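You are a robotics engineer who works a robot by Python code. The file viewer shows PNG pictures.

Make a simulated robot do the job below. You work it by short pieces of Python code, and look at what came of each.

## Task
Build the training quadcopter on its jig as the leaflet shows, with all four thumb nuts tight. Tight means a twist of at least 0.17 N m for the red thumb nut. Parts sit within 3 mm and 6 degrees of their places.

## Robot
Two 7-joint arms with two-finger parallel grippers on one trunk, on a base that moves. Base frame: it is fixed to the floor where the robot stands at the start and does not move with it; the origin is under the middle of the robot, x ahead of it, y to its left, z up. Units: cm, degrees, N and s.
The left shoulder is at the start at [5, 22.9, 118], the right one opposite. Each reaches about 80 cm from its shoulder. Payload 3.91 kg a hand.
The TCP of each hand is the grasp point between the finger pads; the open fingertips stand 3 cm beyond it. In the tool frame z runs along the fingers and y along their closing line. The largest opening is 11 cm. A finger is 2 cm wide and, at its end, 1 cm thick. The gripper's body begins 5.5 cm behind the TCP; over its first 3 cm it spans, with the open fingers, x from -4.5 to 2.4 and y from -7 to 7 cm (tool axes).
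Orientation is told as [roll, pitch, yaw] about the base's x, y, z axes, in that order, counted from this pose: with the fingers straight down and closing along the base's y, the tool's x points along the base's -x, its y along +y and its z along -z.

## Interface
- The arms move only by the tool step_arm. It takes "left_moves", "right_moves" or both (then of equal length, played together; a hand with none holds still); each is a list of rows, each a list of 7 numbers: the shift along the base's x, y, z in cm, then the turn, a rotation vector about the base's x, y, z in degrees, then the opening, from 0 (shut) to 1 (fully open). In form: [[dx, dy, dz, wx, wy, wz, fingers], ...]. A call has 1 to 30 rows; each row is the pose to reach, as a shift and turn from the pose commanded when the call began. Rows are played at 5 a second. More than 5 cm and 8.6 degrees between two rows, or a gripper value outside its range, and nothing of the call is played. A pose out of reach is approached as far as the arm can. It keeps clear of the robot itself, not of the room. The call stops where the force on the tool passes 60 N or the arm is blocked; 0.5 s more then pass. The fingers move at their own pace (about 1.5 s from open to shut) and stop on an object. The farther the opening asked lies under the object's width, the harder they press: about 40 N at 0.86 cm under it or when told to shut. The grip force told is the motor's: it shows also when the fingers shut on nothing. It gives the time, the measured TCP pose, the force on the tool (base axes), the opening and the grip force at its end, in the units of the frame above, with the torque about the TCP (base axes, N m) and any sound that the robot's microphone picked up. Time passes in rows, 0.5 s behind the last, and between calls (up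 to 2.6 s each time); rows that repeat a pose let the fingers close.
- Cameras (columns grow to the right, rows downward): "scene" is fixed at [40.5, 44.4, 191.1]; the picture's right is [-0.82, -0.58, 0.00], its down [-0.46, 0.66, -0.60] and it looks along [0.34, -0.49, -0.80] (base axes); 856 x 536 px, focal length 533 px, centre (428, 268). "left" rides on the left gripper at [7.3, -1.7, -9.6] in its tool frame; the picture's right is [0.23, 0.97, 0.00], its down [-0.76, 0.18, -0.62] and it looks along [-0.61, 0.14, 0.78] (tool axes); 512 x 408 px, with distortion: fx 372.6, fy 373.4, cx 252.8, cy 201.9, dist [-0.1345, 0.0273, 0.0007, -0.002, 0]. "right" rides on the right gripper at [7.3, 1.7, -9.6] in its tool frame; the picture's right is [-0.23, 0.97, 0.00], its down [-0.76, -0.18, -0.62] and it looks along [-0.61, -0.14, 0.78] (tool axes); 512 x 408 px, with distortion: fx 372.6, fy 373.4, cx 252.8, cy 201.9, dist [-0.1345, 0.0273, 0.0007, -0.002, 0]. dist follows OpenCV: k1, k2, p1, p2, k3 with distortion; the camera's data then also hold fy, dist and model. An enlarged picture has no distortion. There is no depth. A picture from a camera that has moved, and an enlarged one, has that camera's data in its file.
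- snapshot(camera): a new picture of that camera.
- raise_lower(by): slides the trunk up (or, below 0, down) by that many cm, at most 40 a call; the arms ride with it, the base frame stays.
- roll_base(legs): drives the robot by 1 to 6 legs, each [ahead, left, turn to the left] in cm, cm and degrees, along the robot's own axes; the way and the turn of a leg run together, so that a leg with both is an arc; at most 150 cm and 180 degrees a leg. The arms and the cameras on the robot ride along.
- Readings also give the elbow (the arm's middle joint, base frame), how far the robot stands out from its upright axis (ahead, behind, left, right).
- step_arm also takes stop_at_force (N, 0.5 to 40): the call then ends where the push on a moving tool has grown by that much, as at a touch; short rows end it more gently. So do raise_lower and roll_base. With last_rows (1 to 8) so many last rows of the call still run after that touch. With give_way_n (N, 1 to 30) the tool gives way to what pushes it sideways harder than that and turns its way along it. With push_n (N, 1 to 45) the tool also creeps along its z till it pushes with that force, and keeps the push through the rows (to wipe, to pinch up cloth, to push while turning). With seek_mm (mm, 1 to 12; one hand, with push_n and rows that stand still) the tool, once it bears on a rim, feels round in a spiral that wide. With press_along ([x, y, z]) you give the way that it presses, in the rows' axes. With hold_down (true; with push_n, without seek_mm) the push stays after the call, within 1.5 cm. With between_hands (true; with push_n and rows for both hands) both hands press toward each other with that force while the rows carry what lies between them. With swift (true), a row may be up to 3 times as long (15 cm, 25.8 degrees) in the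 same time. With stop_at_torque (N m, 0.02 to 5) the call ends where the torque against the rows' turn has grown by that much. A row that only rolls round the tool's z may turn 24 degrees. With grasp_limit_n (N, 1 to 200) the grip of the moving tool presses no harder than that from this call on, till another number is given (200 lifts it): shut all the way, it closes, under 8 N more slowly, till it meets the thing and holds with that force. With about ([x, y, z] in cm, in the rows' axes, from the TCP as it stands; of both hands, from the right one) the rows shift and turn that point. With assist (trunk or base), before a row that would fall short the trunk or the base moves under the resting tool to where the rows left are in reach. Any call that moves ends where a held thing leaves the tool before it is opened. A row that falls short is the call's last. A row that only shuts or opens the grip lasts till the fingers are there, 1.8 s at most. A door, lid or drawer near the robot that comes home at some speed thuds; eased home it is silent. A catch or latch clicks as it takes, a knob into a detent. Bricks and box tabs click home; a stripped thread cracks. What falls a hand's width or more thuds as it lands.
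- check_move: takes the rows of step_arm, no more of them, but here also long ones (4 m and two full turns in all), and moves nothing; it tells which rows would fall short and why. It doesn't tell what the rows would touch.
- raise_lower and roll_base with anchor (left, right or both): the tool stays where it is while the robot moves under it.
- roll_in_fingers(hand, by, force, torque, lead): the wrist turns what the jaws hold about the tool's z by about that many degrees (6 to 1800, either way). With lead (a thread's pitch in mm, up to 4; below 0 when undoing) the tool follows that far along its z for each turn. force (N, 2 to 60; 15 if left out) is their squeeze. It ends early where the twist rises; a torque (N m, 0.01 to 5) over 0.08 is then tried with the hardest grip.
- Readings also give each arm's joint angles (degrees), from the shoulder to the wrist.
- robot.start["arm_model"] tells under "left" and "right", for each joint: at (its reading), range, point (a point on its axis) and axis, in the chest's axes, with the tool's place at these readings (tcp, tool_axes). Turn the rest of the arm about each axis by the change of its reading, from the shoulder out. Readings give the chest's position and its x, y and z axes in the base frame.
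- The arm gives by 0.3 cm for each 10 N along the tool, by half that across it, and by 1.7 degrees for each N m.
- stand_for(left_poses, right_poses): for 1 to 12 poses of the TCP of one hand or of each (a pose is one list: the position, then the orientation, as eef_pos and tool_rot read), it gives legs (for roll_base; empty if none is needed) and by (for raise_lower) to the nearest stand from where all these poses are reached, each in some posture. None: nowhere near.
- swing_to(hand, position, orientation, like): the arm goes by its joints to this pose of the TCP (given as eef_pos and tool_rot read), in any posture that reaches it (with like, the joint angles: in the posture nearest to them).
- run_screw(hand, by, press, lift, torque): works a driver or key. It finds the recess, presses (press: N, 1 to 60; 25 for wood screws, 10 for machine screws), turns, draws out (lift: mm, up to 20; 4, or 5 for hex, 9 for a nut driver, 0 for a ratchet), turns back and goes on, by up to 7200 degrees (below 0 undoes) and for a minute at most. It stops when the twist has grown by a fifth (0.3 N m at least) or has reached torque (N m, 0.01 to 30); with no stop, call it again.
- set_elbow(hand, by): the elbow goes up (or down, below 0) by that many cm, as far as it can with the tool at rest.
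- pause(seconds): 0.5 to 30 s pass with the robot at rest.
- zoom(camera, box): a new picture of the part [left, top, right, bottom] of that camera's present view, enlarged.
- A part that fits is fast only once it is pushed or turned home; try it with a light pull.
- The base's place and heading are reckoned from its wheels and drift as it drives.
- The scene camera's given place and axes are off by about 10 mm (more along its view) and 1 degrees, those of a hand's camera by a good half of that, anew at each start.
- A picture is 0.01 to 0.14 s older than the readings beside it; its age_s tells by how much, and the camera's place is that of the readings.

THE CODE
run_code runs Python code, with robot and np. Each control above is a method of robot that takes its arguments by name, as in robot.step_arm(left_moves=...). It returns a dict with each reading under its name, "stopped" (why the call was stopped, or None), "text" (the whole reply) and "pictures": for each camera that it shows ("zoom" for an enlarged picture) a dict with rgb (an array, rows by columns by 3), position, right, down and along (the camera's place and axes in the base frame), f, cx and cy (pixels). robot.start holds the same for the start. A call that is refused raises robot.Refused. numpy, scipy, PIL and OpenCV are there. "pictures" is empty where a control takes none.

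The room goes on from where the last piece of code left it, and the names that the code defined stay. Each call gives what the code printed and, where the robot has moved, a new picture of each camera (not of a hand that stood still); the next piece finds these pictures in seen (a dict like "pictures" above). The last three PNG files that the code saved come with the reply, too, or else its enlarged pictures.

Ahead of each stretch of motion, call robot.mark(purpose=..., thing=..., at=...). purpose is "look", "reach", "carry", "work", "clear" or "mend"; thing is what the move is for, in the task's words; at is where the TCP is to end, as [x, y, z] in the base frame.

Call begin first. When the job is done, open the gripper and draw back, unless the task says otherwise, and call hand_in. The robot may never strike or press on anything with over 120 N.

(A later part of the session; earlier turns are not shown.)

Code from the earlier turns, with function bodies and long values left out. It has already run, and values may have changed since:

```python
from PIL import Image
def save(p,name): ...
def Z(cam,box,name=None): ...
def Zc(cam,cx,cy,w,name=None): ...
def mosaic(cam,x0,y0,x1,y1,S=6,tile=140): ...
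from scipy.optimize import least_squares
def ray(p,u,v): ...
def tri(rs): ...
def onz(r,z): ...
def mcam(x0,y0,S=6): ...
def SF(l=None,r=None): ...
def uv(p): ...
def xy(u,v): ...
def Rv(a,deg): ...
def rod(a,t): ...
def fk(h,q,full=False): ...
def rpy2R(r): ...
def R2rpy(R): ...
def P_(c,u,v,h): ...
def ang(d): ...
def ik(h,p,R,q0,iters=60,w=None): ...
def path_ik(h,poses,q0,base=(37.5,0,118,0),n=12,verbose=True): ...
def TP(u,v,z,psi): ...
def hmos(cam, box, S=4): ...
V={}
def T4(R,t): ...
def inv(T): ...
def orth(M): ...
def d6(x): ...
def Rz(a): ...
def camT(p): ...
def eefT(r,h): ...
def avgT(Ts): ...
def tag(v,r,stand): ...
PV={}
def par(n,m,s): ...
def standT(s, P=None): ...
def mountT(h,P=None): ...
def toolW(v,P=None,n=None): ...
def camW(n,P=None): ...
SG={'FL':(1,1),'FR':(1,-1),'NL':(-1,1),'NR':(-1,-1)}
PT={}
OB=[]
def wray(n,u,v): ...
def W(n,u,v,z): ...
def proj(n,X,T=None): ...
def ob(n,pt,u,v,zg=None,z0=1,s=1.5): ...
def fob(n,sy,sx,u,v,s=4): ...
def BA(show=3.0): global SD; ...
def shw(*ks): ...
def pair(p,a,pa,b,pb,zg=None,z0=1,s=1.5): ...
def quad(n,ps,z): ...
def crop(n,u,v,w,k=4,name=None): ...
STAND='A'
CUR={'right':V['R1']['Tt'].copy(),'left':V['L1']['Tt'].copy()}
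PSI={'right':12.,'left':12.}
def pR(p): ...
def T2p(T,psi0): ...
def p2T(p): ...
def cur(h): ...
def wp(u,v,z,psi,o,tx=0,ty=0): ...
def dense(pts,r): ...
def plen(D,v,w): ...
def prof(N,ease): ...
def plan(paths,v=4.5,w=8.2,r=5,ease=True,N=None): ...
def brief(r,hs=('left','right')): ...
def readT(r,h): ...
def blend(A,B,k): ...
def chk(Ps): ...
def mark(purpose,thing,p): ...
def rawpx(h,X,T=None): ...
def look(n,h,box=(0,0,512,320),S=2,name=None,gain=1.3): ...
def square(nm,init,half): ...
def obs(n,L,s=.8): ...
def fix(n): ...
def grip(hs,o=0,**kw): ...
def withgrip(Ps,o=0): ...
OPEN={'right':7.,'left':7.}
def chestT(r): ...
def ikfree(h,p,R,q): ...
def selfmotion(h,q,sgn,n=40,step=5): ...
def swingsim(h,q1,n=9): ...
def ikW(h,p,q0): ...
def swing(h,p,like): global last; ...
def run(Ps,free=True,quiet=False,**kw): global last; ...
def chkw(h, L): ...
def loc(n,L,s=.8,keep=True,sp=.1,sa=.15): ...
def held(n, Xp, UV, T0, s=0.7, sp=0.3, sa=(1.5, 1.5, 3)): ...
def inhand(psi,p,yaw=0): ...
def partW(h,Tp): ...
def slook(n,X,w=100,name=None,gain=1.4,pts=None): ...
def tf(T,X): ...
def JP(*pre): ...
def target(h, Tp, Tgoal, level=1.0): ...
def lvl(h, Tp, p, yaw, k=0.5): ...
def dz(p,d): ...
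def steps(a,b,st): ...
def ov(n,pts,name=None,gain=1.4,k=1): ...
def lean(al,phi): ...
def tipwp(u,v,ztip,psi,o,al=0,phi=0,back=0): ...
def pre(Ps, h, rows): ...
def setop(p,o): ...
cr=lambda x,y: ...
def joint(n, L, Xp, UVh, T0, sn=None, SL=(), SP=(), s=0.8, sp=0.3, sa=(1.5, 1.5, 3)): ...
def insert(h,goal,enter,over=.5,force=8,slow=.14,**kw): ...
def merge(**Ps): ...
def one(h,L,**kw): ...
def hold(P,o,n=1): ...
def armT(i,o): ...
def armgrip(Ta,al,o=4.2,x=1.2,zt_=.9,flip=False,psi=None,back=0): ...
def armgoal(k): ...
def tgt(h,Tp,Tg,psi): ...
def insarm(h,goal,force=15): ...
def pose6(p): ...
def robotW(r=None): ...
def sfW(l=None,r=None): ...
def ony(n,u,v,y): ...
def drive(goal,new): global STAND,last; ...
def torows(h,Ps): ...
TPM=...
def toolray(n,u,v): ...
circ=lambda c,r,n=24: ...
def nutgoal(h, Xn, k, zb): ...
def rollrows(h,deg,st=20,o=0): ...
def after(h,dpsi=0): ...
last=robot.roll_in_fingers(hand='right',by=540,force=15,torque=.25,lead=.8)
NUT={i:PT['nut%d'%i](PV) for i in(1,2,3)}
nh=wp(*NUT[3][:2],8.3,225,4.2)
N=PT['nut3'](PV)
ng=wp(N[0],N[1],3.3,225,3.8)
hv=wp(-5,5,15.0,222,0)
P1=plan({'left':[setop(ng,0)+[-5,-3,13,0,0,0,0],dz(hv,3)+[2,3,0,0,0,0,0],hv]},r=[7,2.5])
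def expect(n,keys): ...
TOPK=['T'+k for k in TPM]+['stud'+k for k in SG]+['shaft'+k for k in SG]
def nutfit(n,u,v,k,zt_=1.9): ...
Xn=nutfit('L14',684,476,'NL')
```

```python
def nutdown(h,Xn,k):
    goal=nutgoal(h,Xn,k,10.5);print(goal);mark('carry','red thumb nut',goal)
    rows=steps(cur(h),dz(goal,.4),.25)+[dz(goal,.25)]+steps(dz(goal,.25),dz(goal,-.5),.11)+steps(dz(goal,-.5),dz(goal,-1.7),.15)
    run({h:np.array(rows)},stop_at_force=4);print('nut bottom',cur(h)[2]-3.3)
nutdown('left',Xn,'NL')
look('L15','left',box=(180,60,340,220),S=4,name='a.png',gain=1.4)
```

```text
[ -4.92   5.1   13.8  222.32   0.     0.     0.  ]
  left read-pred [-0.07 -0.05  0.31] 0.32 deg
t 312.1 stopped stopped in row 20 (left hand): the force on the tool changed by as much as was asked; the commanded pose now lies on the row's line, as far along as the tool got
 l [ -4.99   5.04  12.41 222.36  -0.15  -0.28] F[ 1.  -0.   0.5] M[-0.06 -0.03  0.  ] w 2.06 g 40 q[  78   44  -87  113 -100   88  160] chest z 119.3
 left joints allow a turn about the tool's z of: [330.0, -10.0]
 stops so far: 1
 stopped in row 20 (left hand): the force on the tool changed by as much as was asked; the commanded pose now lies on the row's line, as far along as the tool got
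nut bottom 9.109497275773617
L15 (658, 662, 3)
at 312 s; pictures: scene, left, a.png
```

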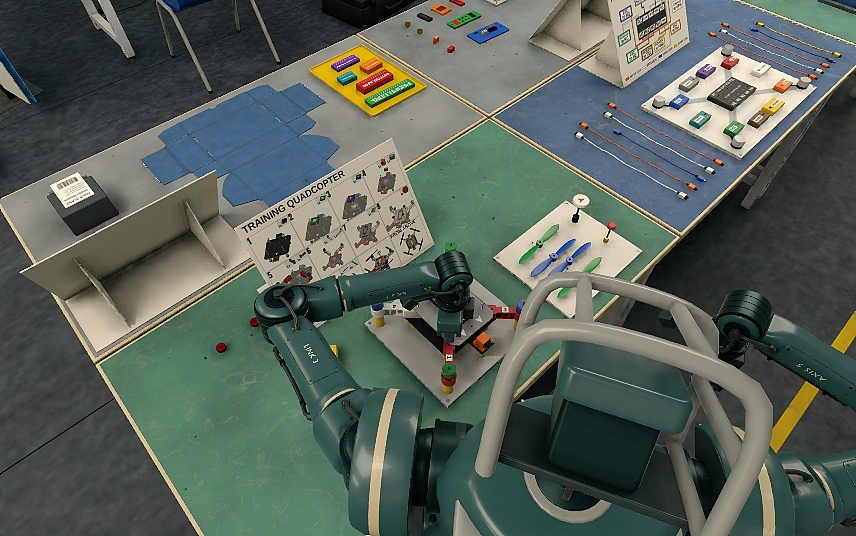

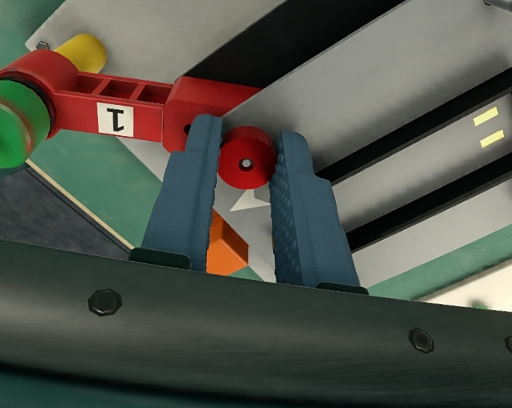

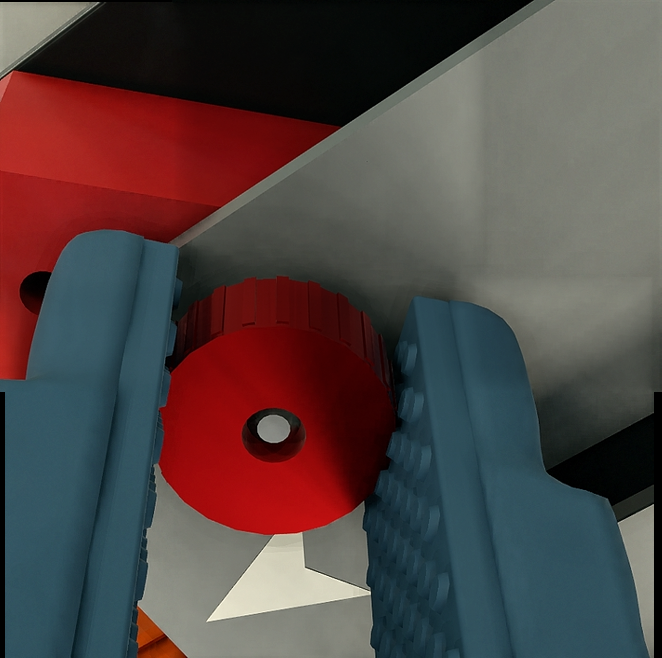

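```python
def strokes(h,Xc,n=4,deg=300,op=3.0,end_back=150):
    global last
    sh=CUR[h][:3,:3]@np.array([Xc[0],Xc[1],0]);o=op/11;key=h+'_moves'
    mark('work','red thumb nut',cur(h))
    if np.linalg.norm(sh)>.06:
        last=robot.step_arm(**{key:[[0,0,0,0,0,0,o],[sh[0],sh[1],0,0,0,0,o],[sh[0],sh[1],0,0,0,0,0]]},grasp_limit_n=20)
    for i in range(n):
        f=np.r_[np.cumsum([16]+[23.9]*11),300]*deg/300 if deg==300 else np.linspace(0,deg,int(np.ceil(deg/23.5))+1)[1:]
        fw=[[0,0,0,0,0,-float(a),0] for a in f]
        last=robot.step_arm(**{key:fw},stop_at_torque=.12,grasp_limit_n=20,**({'push_n':3} if i==0 else {}))
        print(i,last['stopped'],last[h+'_eef_pos'],last[h+'_wrist_force'],last[h+'_moment'],last[h+'_width'],last[h+'_joint angles'][6],[l for l in last['text'].split('\n') if 'heard' in l or 'reach' in l])
        if last['stopped'] or 'out of reach' in last['text']: after(h,-deg);return
        bk=deg if i<n-1 else end_back
        if bk:
            g=np.linspace(0,bk,int(np.ceil(bk/23.5))+1)[1:];d=-.08*deg/360 if i<n-1 else -.04
            rows=[[0,0,0,0,0,0,o]]+[[0,0,0,0,0,float(a),o] for a in g]+[[0,0,d,0,0,float(bk),o]]+([[0,0,d,0,0,float(bk),0]] if i<n-1 else [])
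            last=robot.step_arm(**{key:rows})
            if last['stopped'] or 'out of reach' in last['text']: after(h);return
    OPEN[h]=op if end_back else 0;after(h,-deg+end_back)
Xc=onz(toolray('L15',273.5,428.5),2.0);print(Xc)
strokes('left',Xc,end_back=0)
look('L16','left',box=(180,60,340,220),S=4,name='a.png',gain=1.4)
```

```text
[-0.12  0.    2.  ]
0 None [72.96, -4.67, 94.17] [-0.1, 0.1, 2.4] [0.0, -0.02, 0.02] 2.11 -139.5 []
1 None [72.92, -4.56, 93.96] [0.8, -1.6, -1.7] [0.02, 0.01, -0.04] 2.06 -139.0 []
2 None [72.89, -4.55, 94.07] [1.3, 1.3, -0.3] [0.04, 0.01, 0.01] 2.09 -139.3 []
3 None [72.97, -4.67, 93.86] [2.2, 0.5, 3.9] [-0.02, 0.0, 0.05] 2.1 -139.2 []
t 340.0 stopped None
 l [ -4.86   4.9   11.97 -77.74   0.12  -0.08] F[2.1 0.9 3.9] M[-0.02  0.    0.05] w 2.10 g 18 q[  84   44  -94  112  -98   84 -139] chest z 119.2
 left joints allow a turn about the tool's z of: [30.0, -310.0]
 stops so far: 1
L16 (658, 662, 3)
at 340 s; pictures: scene, left, a.png
```

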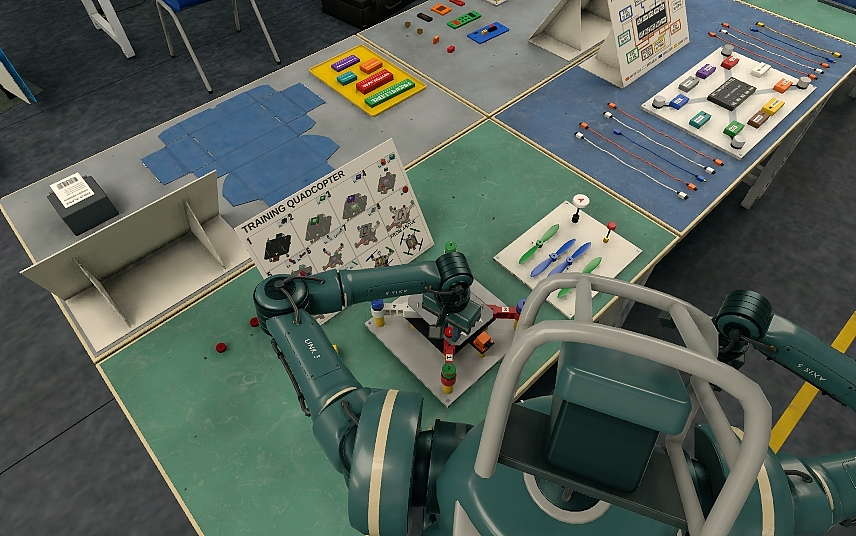

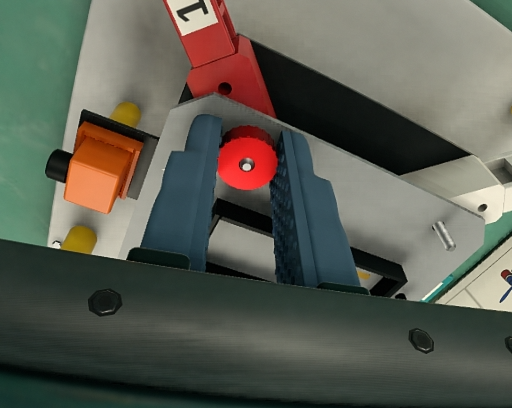

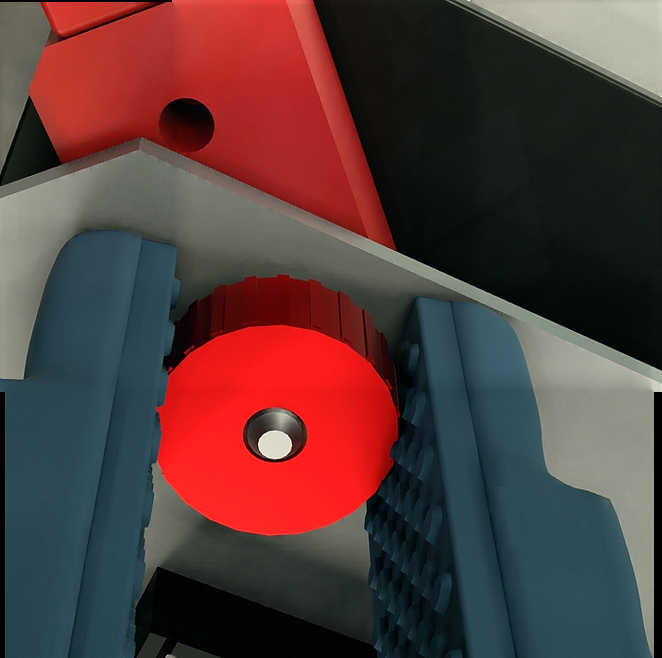

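```python
def finish(h,bk=280,up=.1,op=3.0):
    global last
    o=op/11
    if bk:
        g=np.linspace(0,bk,int(np.ceil(bk/23.5))+1)[1:]
        last=robot.step_arm(**{h+'_moves':[[0,0,0,0,0,0,o],[0,0,up,0,0,0,o]]+[[0,0,up,0,0,float(a),o] for a in g]},grasp_limit_n=200)
        PSI[h]+=bk
    j0=last[h+'_joint angles'][6]
    last=robot.roll_in_fingers(hand=h,by=540,force=15,torque=.25,lead=.8)
    OPEN[h]=last[h+'_width'];after(h,(last[h+'_joint angles'][6]-j0)*(1 if h=='left' else -1))
finish('left')
look('L17','left',box=(180,60,340,220),S=4,name='a.png',gain=1.4)
```

```text
t 377.7 stopped the twist at the wrist rose to the torque asked for
 l [-4.83  5.06 12.06 60.06 -0.07  0.27] F[-1.1  0.3  1.2] M[-0.02  0.   -0.02] w 3.38 g 0 q[  71   43  -79  112 -103   93   -3] chest z 119.2
 stops so far: 1
 fingers rolled: 320.0
 strokes: 5
 stopped: the twist at the wrist rose to the torque asked for
L17 (658, 662, 3)
at 378 s; pictures: scene, left, a.png
```

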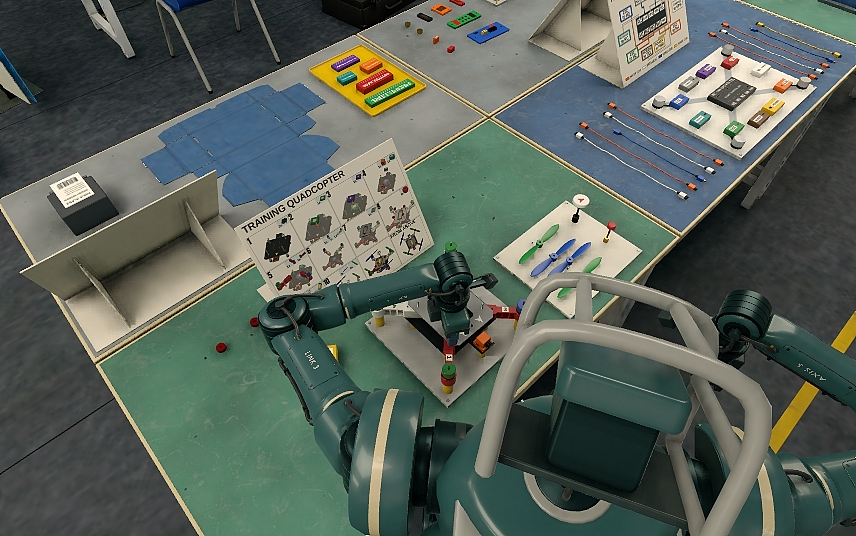

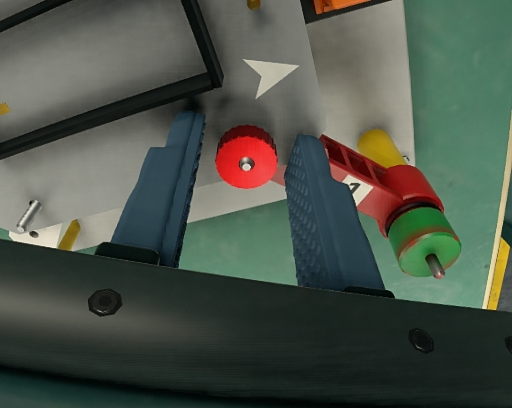

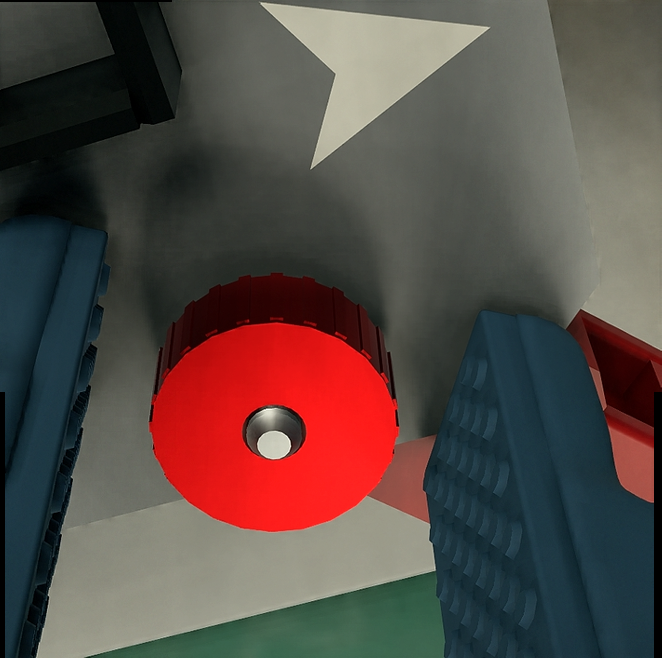

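```python
nh=wp(*NUT[2][:2],8.3,228,4.2)
mark('reach','red thumb nut',nh)
P1=plan({'left':[dz(cur('left'),7.5),wp(16,37,19,185,4.2),dz(nh,3.5),nh]},r=[3,8,2.5]);q=chk(P1);run(P1)
look('L18','left',box=(120,0,512,280),S=2.5,name='a.png',gain=1.3);expect('L18',['nut1','nut2','spL0','spL1','lfL'])
```

```text
24 rows: every row is in reach
  left read-pred [-0.07  0.   -0.  ] 0.50 deg
t 383.0 stopped None
 l [ 31.11  41.71   8.3  227.66  -0.36   0.05] F[-1.1  0.1 -1.3] M[ 0.01 -0.07 -0.01] w 4.22 g 0 q[ 61  82 -76  58 -85  75  73] chest z 119.2
 left joints allow a turn about the tool's z of: [240.0, -100.0]
 stops so far: 1
L18 (787, 1086, 3)
[('nut1', 558, 633), ('nut2', 343, 323), ('spL0', 445, 559), ('spL1', 265, 80)]
at 383 s; pictures: scene, left, a.png
```

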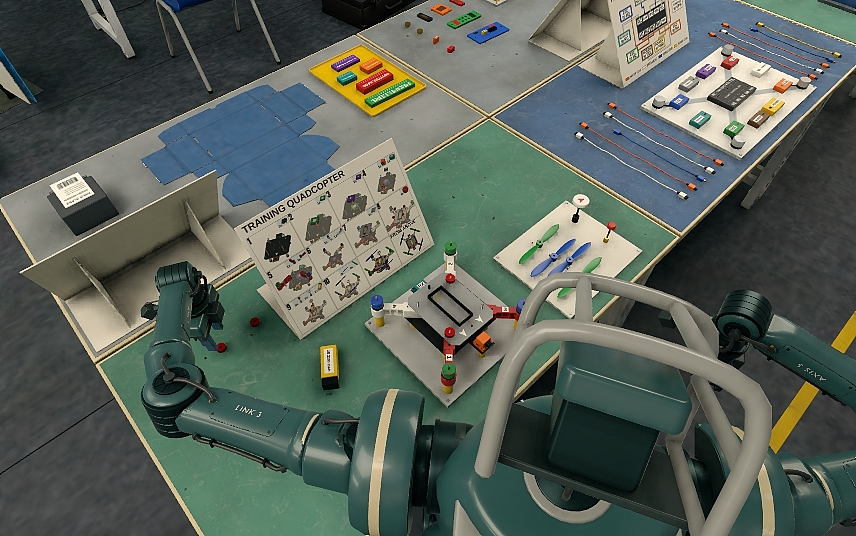

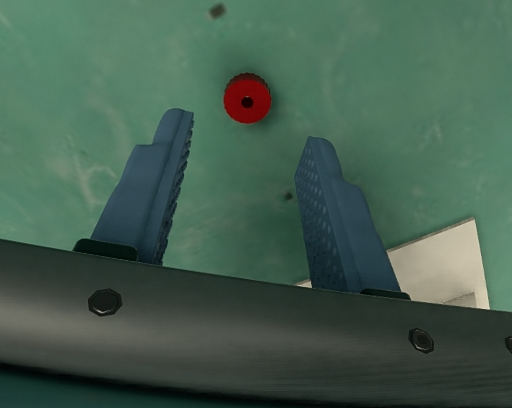

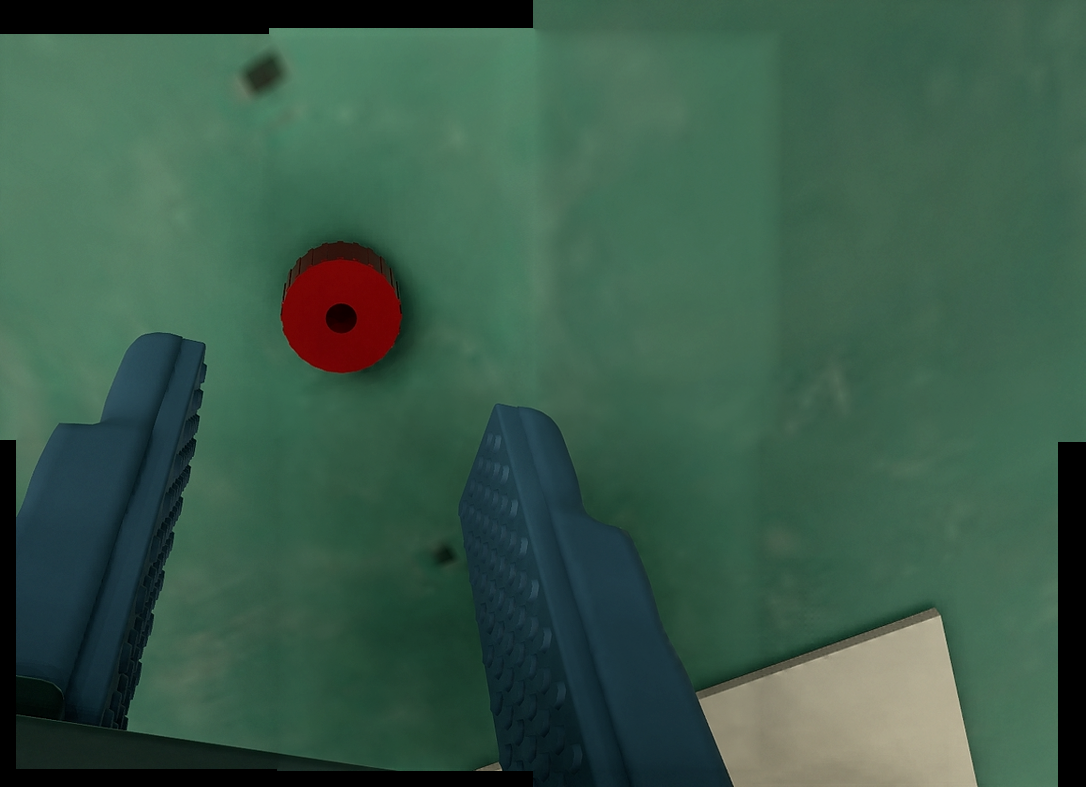

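```python
obs('L18',[('nut2',341,318)]);obs('L18',[('spL1',264,74),('spL0',445,555)],s=2);BA();fix('L18');N=PT['nut2'](PV);print(N,W('L18',941,615,.3))
ng=wp(N[0]-.08,N[1],3.35,228,3.8)
mark('reach','red thumb nut',ng)
run({'left':hold(one('left',[ng],v=1.6),0)})
hv=wp(-5,-5,15.0,226,0)
mark('carry','red thumb nut',hv)
P1=plan({'left':[setop(ng,0)+[-7,0,14,0,0,0,0],wp(8,22,19,227,0),dz(hv,3)+[1.5,3,0,0,0,0,0],hv]},r=[7,8,2.5]);q=chk(P1)
if 'every row' in q['text']:
    run(P1);look('L19','left',box=(0,0,512,300),S=2.5,name='a.png',gain=1.2);expect('L19',TOPK+['sbNR'])
```

```text
rms 0.5444875596393723 fing 2.9243030304011572
fix left [ 31.11  41.64   8.3  227.74  -0.28   0.04   4.2 ]
[31.17 41.74  1.41] [40.1  27.17  0.3 ]
  left read-pred [-0.06  0.1  -0.04] 0.24 deg
t 385.0 stopped None
 l [ 31.03  41.84   3.31 228.14   0.13   0.15] F[-0.5 -0.4  0.2] M[ 0.04  0.01 -0.01] w 2.07 g 40 q[ 56  78 -78  53 -83  69  71] chest z 119.2
 left joints allow a turn about the tool's z of: [240.0, -100.0]
 stops so far: 1
18 rows: every row is in reach
  left read-pred [ 0.04 -0.22 -0.01] 0.23 deg
t 389.1 stopped None
 l [ -4.96  -5.22  14.99 225.94   0.21  -0.07] F[ 0.1 -0.6  0.9] M[-0.02  0.03 -0.02] w 2.07 g 39 q[  76   26  -76   90 -103   98  157] chest z 119.1
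 left joints allow a turn about the tool's z of: [330.0, -10.0]
 stops so far: 1
L19 (843, 1430, 3)
[('TtL', 247, 10), ('TtR', 469, 298), ('TwRo', 579, 282), ('TwRi', 526, 205), ('TnR', 532, 258), ('ThFR', 1267, 8), ('ThNR', 679, 339), ('studFR', 1325, 16), ('studNR', 680, 377), ('shaftNR', 582, 793), ('sbNR', 681, 339)]
at 389 s; pictures: scene, left, a.png
```

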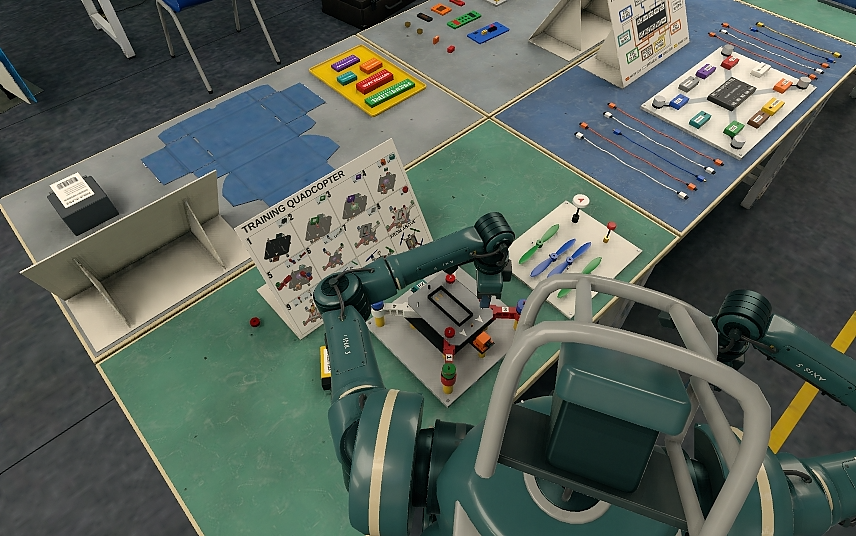

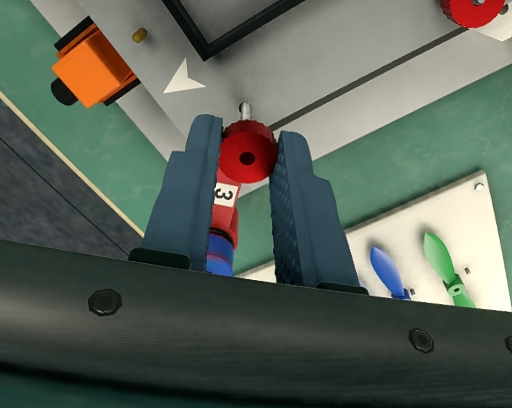

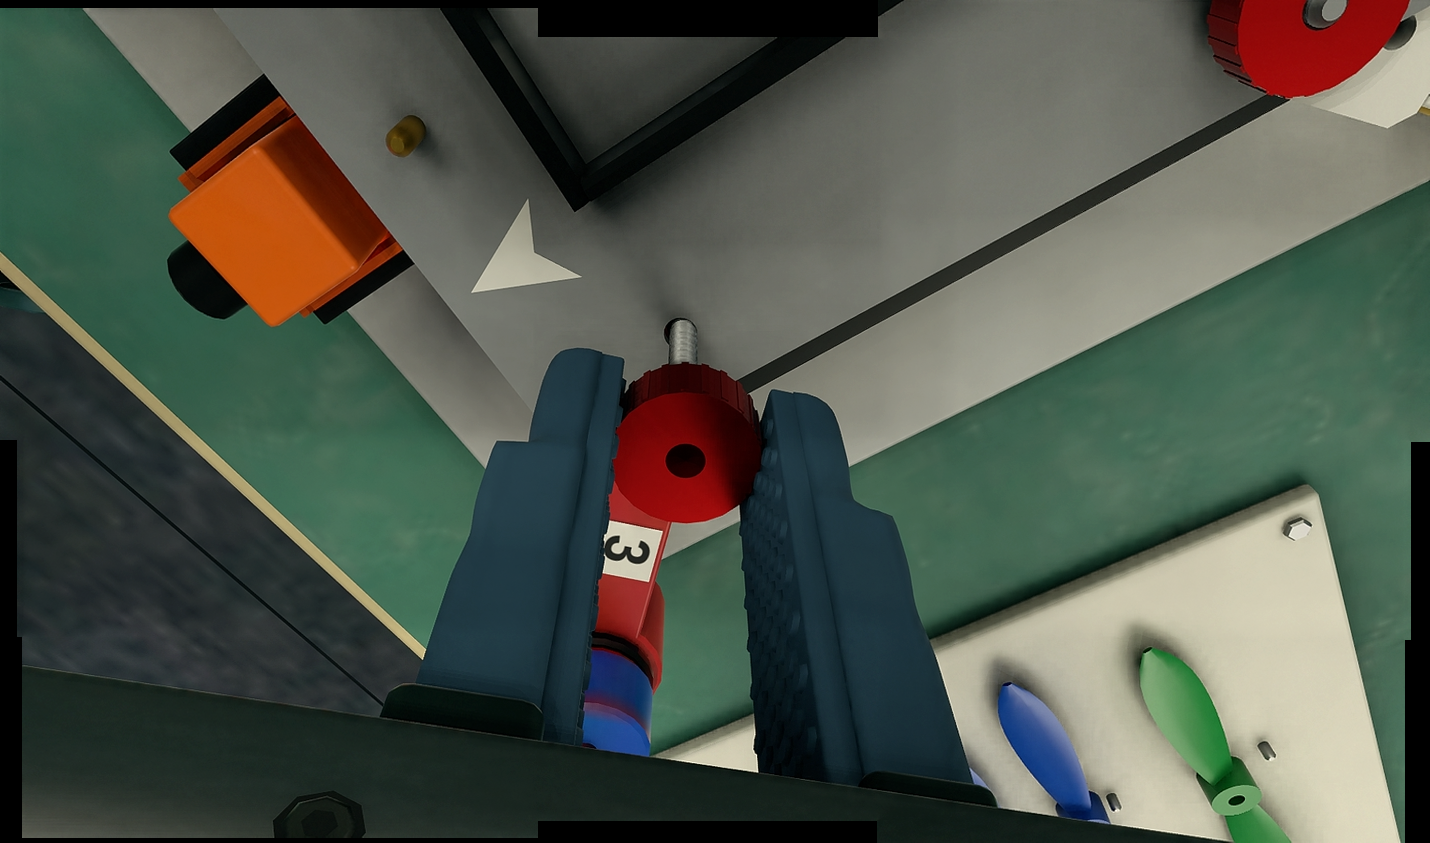

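```python
obs('L19',[('TtR',471,293),('TwRo',582,276),('TwRi',528,198),('TnR',535,252),('studFR',1333,10),('sbNR',682.5,332),('bbFL',1297,529),('pg1',1237,800)],s=1)
pair('pinF','sF',(666,267),'L19',(398,146),None,9.8,s=1)
BA();shw('dvL19','top2','ppinF');fix('L19')
def nutfit(n,u,v,k,zt_=1.9):
    h=V[n]['cam'];Xn=onz(toolray(n,u,v),zt_);Tw=inv(standT(STAND))@CUR[h];print('in hand',Xn,'world',tf(Tw,Xn));s=SG[k]
    im=ov(n,list(tf(Tw,circ(Xn,1.1)))+circ([5*s[0],5*s[1],8.89],.25,8),k=3,gain=1.5);Image.fromarray(im[int(v*3)-520:int(v*3)+230,int(u*3)-330:int(u*3)+330]).save('a.png');return Xn
Xn=nutfit('L19',685,461,'NR',1.92)
```

```text
rms 0.5617403746105796 fing 2.9242644150144343
dvL19 [-0.07, -0.019, -0.002, 0.028, -0.077, -0.038] +- [0.038, 0.044, 0.031, 0.076, 0.084, 0.065]
top2 [0.015, -0.031, -0.517, 8.899] +- [0.009, 0.01, 0.073, 0.026]
ppinF [-6.796, 0.028, 9.912] +- [0.016, 0.016, 0.042]
fix left [ -5.05  -5.21  15.   226.     0.1    0.03   0.  ]
in hand [ 0.12 -0.02  1.92] world [-4.99 -5.1  13.08]
at 389 s; pictures: a.png
```

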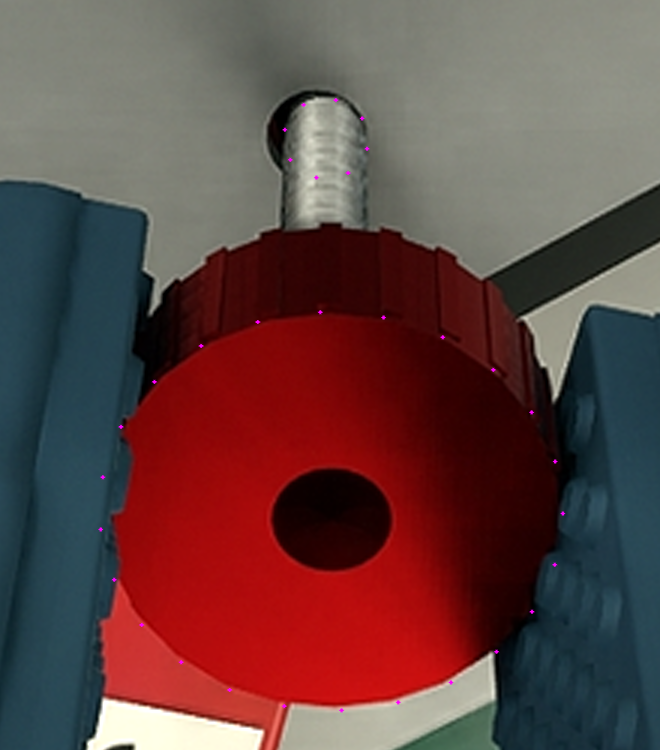

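```python
from scipy.ndimage import map_coordinates,gaussian_filter
def circfit(n,C,r,Tc,free='xyz',angs=None,win=5,ch=None,it=3,verbose=True):
    # horizontal circle (in the frame of Tc's parent) fitted to edges; Tc = camera pose in that frame
    im=gaussian_filter(V[n]['rgb'].astype(float),(.7,.7,0));x=np.r_[C,r].astype(float);idx=['xyzr'.index(c) for c in free]
    A=np.radians(np.arange(0,360,5) if angs is None else angs);pp=lambda x,A:proj(n,x[:3]+x[3]*np.c_[np.cos(A),np.sin(A),0*A],Tc)
    for k in range(it):
        p=pp(x,A);t=pp(x,A+.01)-p;nr=np.c_[t[:,1],-t[:,0]];nr/=np.linalg.norm(nr,axis=1)[:,None];s=np.arange(-win,win+.01,.25)
        Q=p[:,None]+nr[:,None]*s[None,:,None];G=np.stack([map_coordinates(im[...,c],[Q[...,1],Q[...,0]],order=1) for c in range(3)],-1)
        g=np.linalg.norm(np.gradient(G,axis=1),axis=-1);j=g.argmax(1);E=Q[np.arange(len(A)),j];ok=(g.max(1)>1)&(j>0)&(j<len(s)-1)
        def fn(y): z=x.copy();z[idx]=y;return ((pp(z,A)-E)*nr).sum(1)[ok]
        r_=least_squares(fn,x[idx],loss='cauchy',f_scale=.5);x[idx]=r_.x;win=max(2.5,win*.6)
    if verbose: print(n,np.round(x,3).tolist(),'n',ok.sum(),'med',np.round(np.median(np.abs(r_.fun)),2))
    return x
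for n,k in(('L13','nut3'),('L18','nut2'),('R18','nut4')): circfit(n,PT[k](PV),1.1,camW(n),'xyr')
AN=np.r_[-55:56:4,125:236:4]
for n,X in(('L14',[-.12,.02,1.9]),('L19',Xn),('R19',[-.07,-.02,1.9])): circfit(n,X,1.1,mountT(V[n]['cam']),'xyz',AN)
```

```text
L13 [33.247, 51.313, 1.41, 1.093] n 69 med 0.27
L18 [31.162, 41.745, 1.41, 1.095] n 71 med 0.25
R18 [27.8, -58.283, 1.41, 1.093] n 69 med 0.24
L14 [-0.132, 0.002, 1.906, 1.1] n 54 med 0.25
L19 [0.003, 0.003, 2.117, 1.1] n 53 med 0.2
R19 [-0.093, -0.025, 1.942, 1.1] n 56 med 0.26
at 389 s; pictures: none, as the robot has not moved
```

```python
Xn=circfit('L19',Xn,1.094,mountT('left'),'xyz',AN)[:3]
nutdown('left',Xn,'NR');print('nut bottom',cur('left')[2]-Xn[2]-1.4)
look('L20','left',box=(180,60,340,220),S=4,name='a.png',gain=1.4)
```

```text
L19 [0.041, -0.005, 2.054, 1.094] n 54 med 0.24
[ -5.03  -5.03  13.95 226.     0.     0.     0.  ]
  left read-pred [0.05 0.03 1.62] 0.11 deg
t 391.9 stopped stopped in row 12 (left hand): the force on the tool changed by as much as was asked; the commanded pose now lies on the row's line, as far along as the tool got
 l [ -4.98  -5.    13.88 225.95   0.07  -0.07] F[-1.2 -0.7 -0.1] M[-0.04  0.04  0.  ] w 2.07 g 40 q[  74   26  -76   90 -104   96  157] chest z 119.1
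 left joints allow a turn about the tool's z of: [330.0, -10.0]
 stops so far: 1
 stopped in row 12 (left hand): the force on the tool changed by as much as was asked; the commanded pose now lies on the row's line, as far along as the tool got
nut bottom 10.57509176100427
nut bottom 10.42147941213159
L20 (658, 662, 3)
at 392 s; pictures: scene, left, a.png
```

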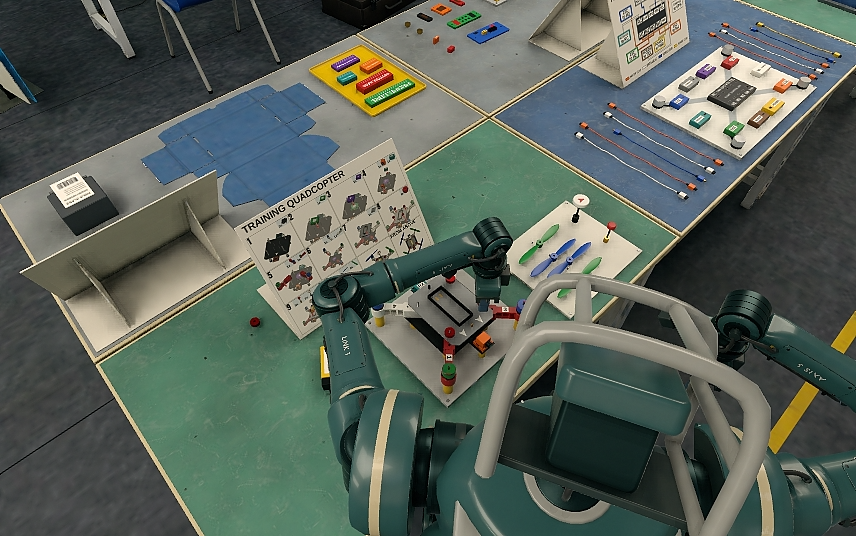

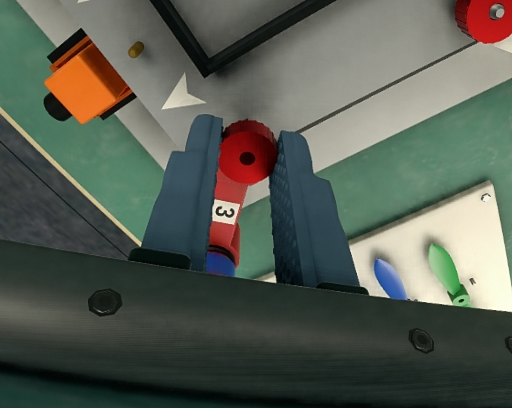

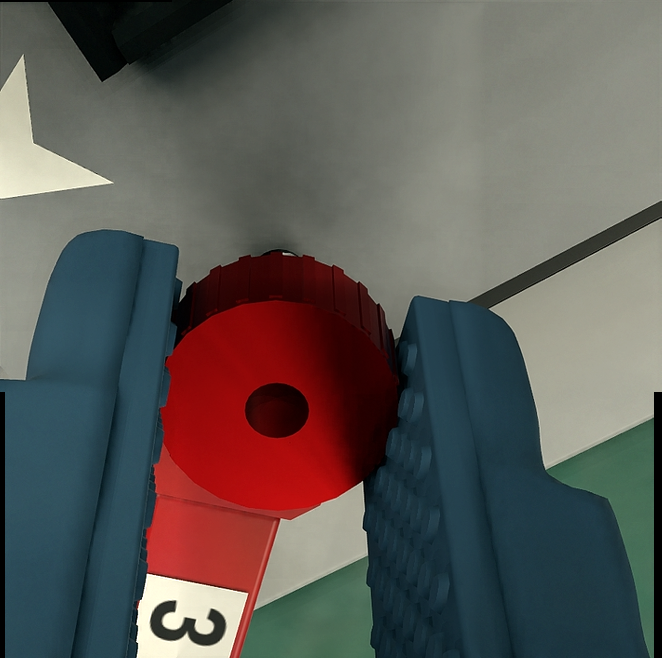

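```python
look('L21','left',box=(0,0,512,300),S=2.5,name='a.png',gain=1.2);expect('L21',TOPK+['sbNR','pinF','bbFL'])
Xn=circfit('L21',Xn,1.094,mountT('left'),'xyz',AN)[:3]
```

```text
L21 (843, 1430, 3)
[('TtL', 224, 30), ('TtR', 462, 330), ('TwRo', 578, 314), ('TwLi', 362, 7), ('TwRi', 522, 234), ('TnR', 528, 289), ('ThFR', 1311, 27), ('ThNR', 682, 372), ('studFR', 1377, 38), ('studNR', 684, 416), ('shaftNR', 581, 841), ('sbNR', 684, 372), ('pinF', 382, 182), ('bbFL', 1315, 556)]
L21 [0.039, -0.004, 2.057, 1.094] n 53 med 0.18
at 392 s; pictures: a.png
```

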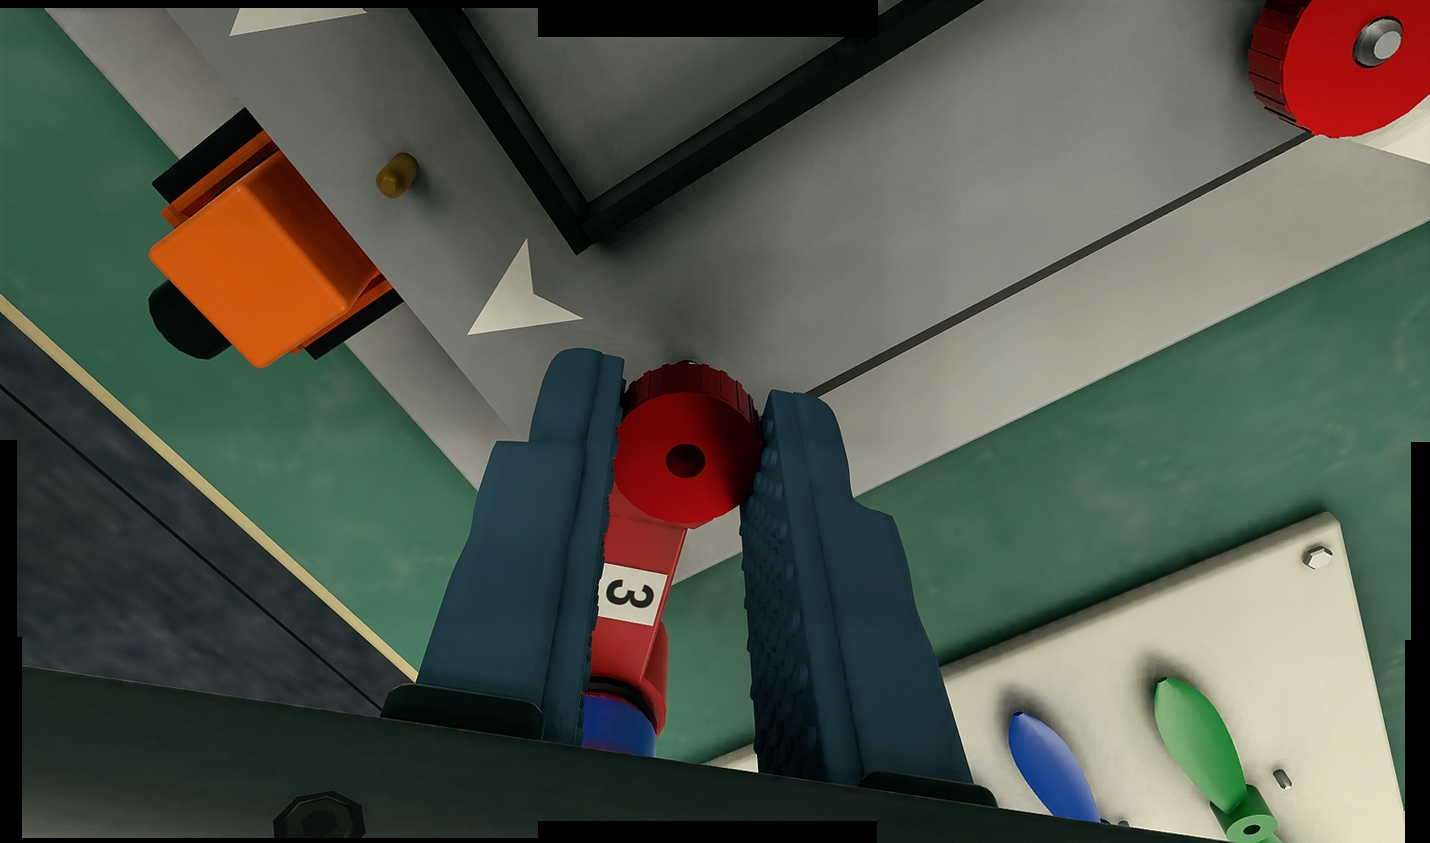

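```python
import inspect
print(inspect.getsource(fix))
print('before',cur('left'))
loc('L21',[('TtL',230,35),('TtR',467,335),('TwRo',583,318),('TwRi',527,238),('TnR',533,293),('studFR',1387,45),('pinF',388,187),('bbFL',1318,557)],keep=False)
print('after',cur('left'))
Tw=inv(standT(STAND))@CUR['left'];print('nut top centre',tf(Tw,Xn))
print(V['L21']['rgb'].shape, V['L21']['f'],V['L21']['cx'],V['L21']['cy'])
Image.fromarray(np.clip(V['L21']['rgb']*1.4,0,255).astype(np.uint8)).save('b.png')
v=look('L22','left',box=(180,60,340,220),S=6,name='a.png',gain=1.5)
```

```text
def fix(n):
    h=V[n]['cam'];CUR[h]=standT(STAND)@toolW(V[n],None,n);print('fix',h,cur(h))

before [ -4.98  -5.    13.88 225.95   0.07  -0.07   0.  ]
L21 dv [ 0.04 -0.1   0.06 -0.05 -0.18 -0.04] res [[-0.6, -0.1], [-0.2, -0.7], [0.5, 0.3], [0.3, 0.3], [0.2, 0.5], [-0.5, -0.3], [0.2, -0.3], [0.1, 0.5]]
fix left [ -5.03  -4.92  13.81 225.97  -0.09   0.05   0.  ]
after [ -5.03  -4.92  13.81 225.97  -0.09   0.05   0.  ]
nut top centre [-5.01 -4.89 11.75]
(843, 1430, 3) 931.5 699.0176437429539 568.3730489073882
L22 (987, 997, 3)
at 392 s; pictures: b.png, a.png
```

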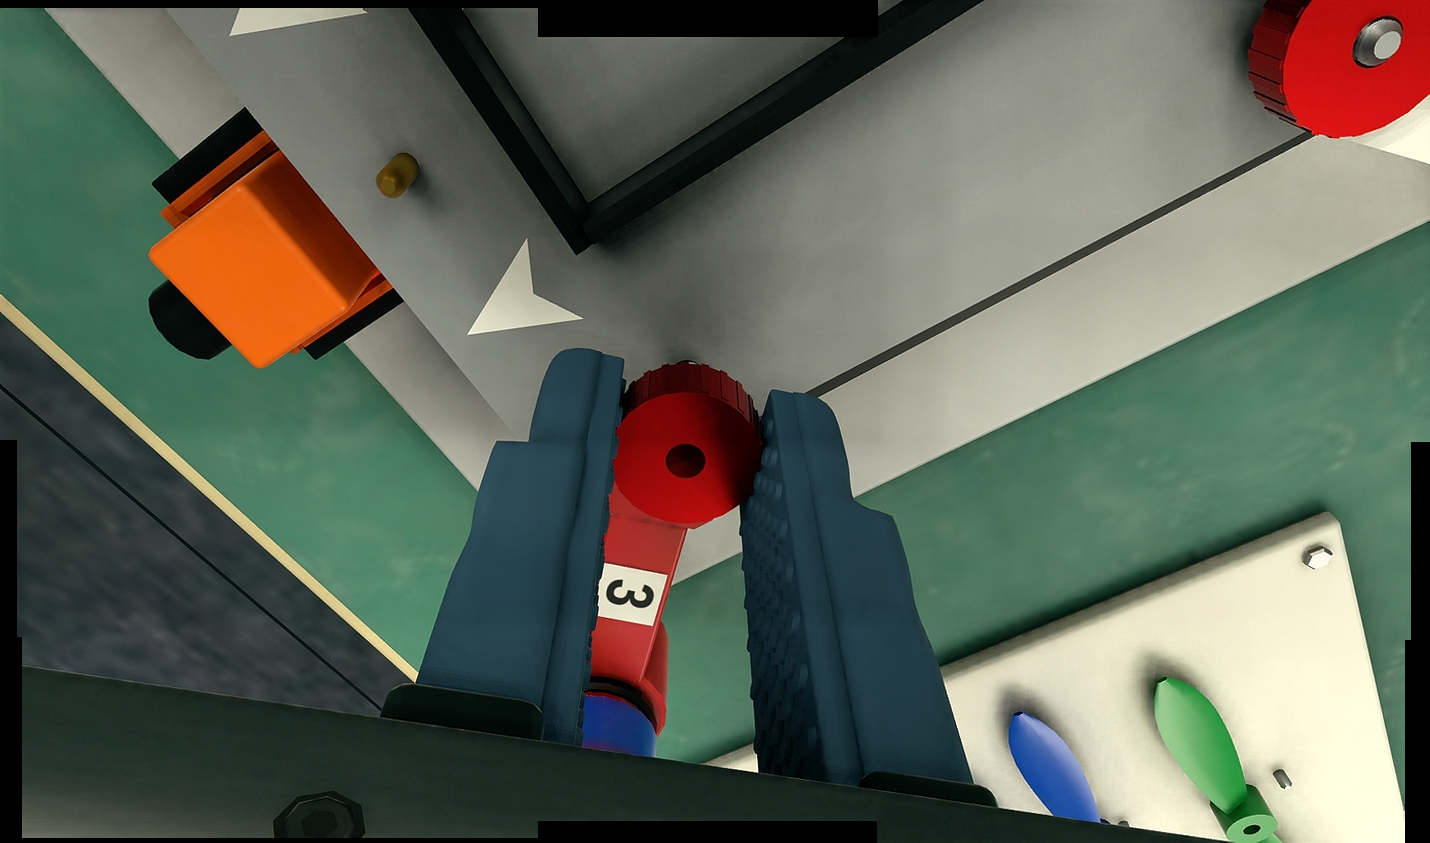

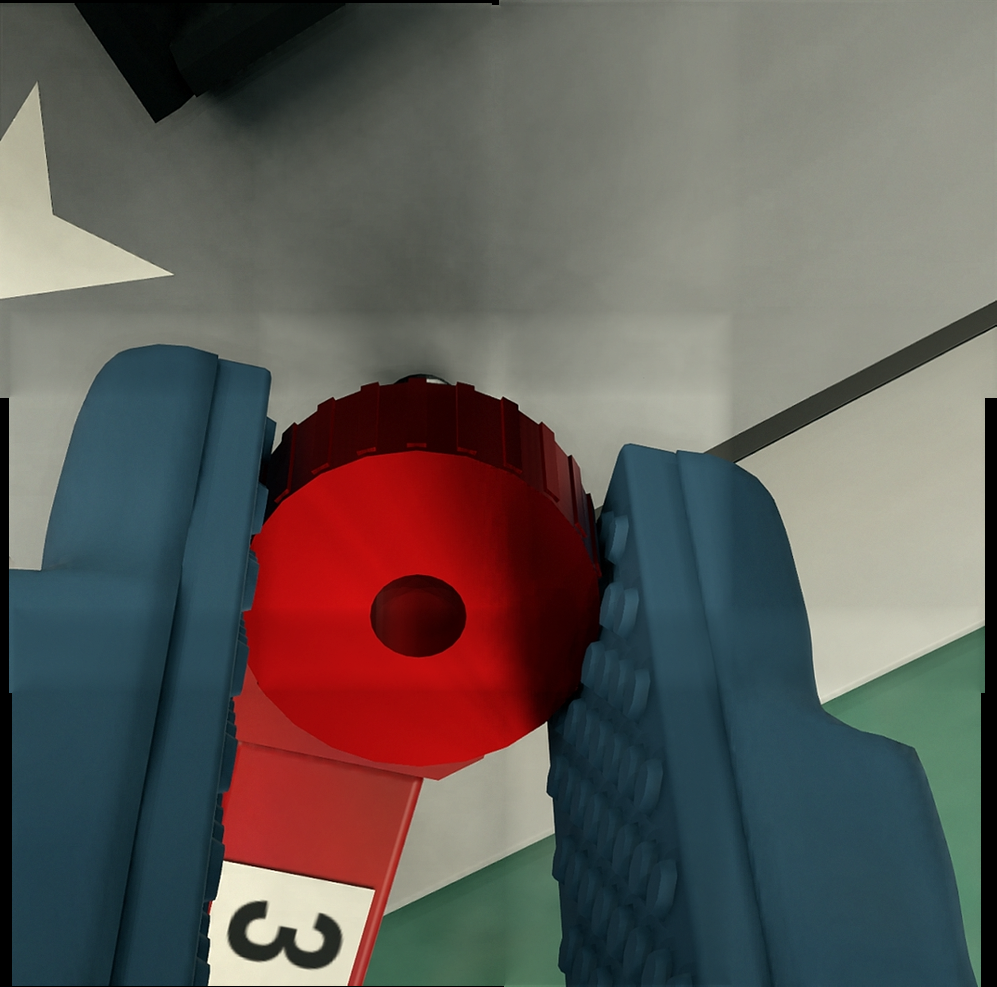

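```python
print({k:PT['stud'+k](PV) for k in SG})
p=cur('left');g=p.copy();g[:3]+=[0.01,-0.11,0];g[4:6]=0
mark('carry','red thumb nut',dz(g,-1.2))
rows=[dz(.5*(p+g),.08),dz(g,.06)]+steps(dz(g,.06),dz(g,-.3),.11)+steps(dz(g,-.3),dz(g,-1.5),.15)
run({'left':np.array(rows)},stop_at_force=4);print(cur('left'),'nut bottom',cur('left')[2]-Xn[2]-1.4)
v=look('L23','left',box=(180,60,340,220),S=4,name='a.png',gain=1.5)
```

```text
{'FL': array([ 5.  ,  5.  , 10.43]), 'FR': array([ 5.  , -5.  , 10.43]), 'NL': array([-5.  ,  5.  , 10.43]), 'NR': array([-5.  , -5.  , 10.43])}
  left read-pred [0.04 0.03 1.56] 0.14 deg
t 393.9 stopped stopped in row 7 (left hand): the force on the tool changed by as much as was asked; the commanded pose now lies on the row's line, as far along as the tool got
 l [ -4.98  -5.    13.87 225.95   0.14   0.  ] F[0.6 0.  0.3] M[0.   0.   0.02] w 2.07 g 40 q[  74   26  -76   90 -104   96  157] chest z 119.1
 left joints allow a turn about the tool's z of: [330.0, -10.0]
 stops so far: 1
 stopped in row 7 (left hand): the force on the tool changed by as much as was asked; the commanded pose now lies on the row's line, as far along as the tool got
[ -4.98  -5.    13.87 225.95   0.14   0.     0.  ] nut bottom 10.408512172137156
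L23 (658, 662, 3)
at 394 s; pictures: scene, a.png
```

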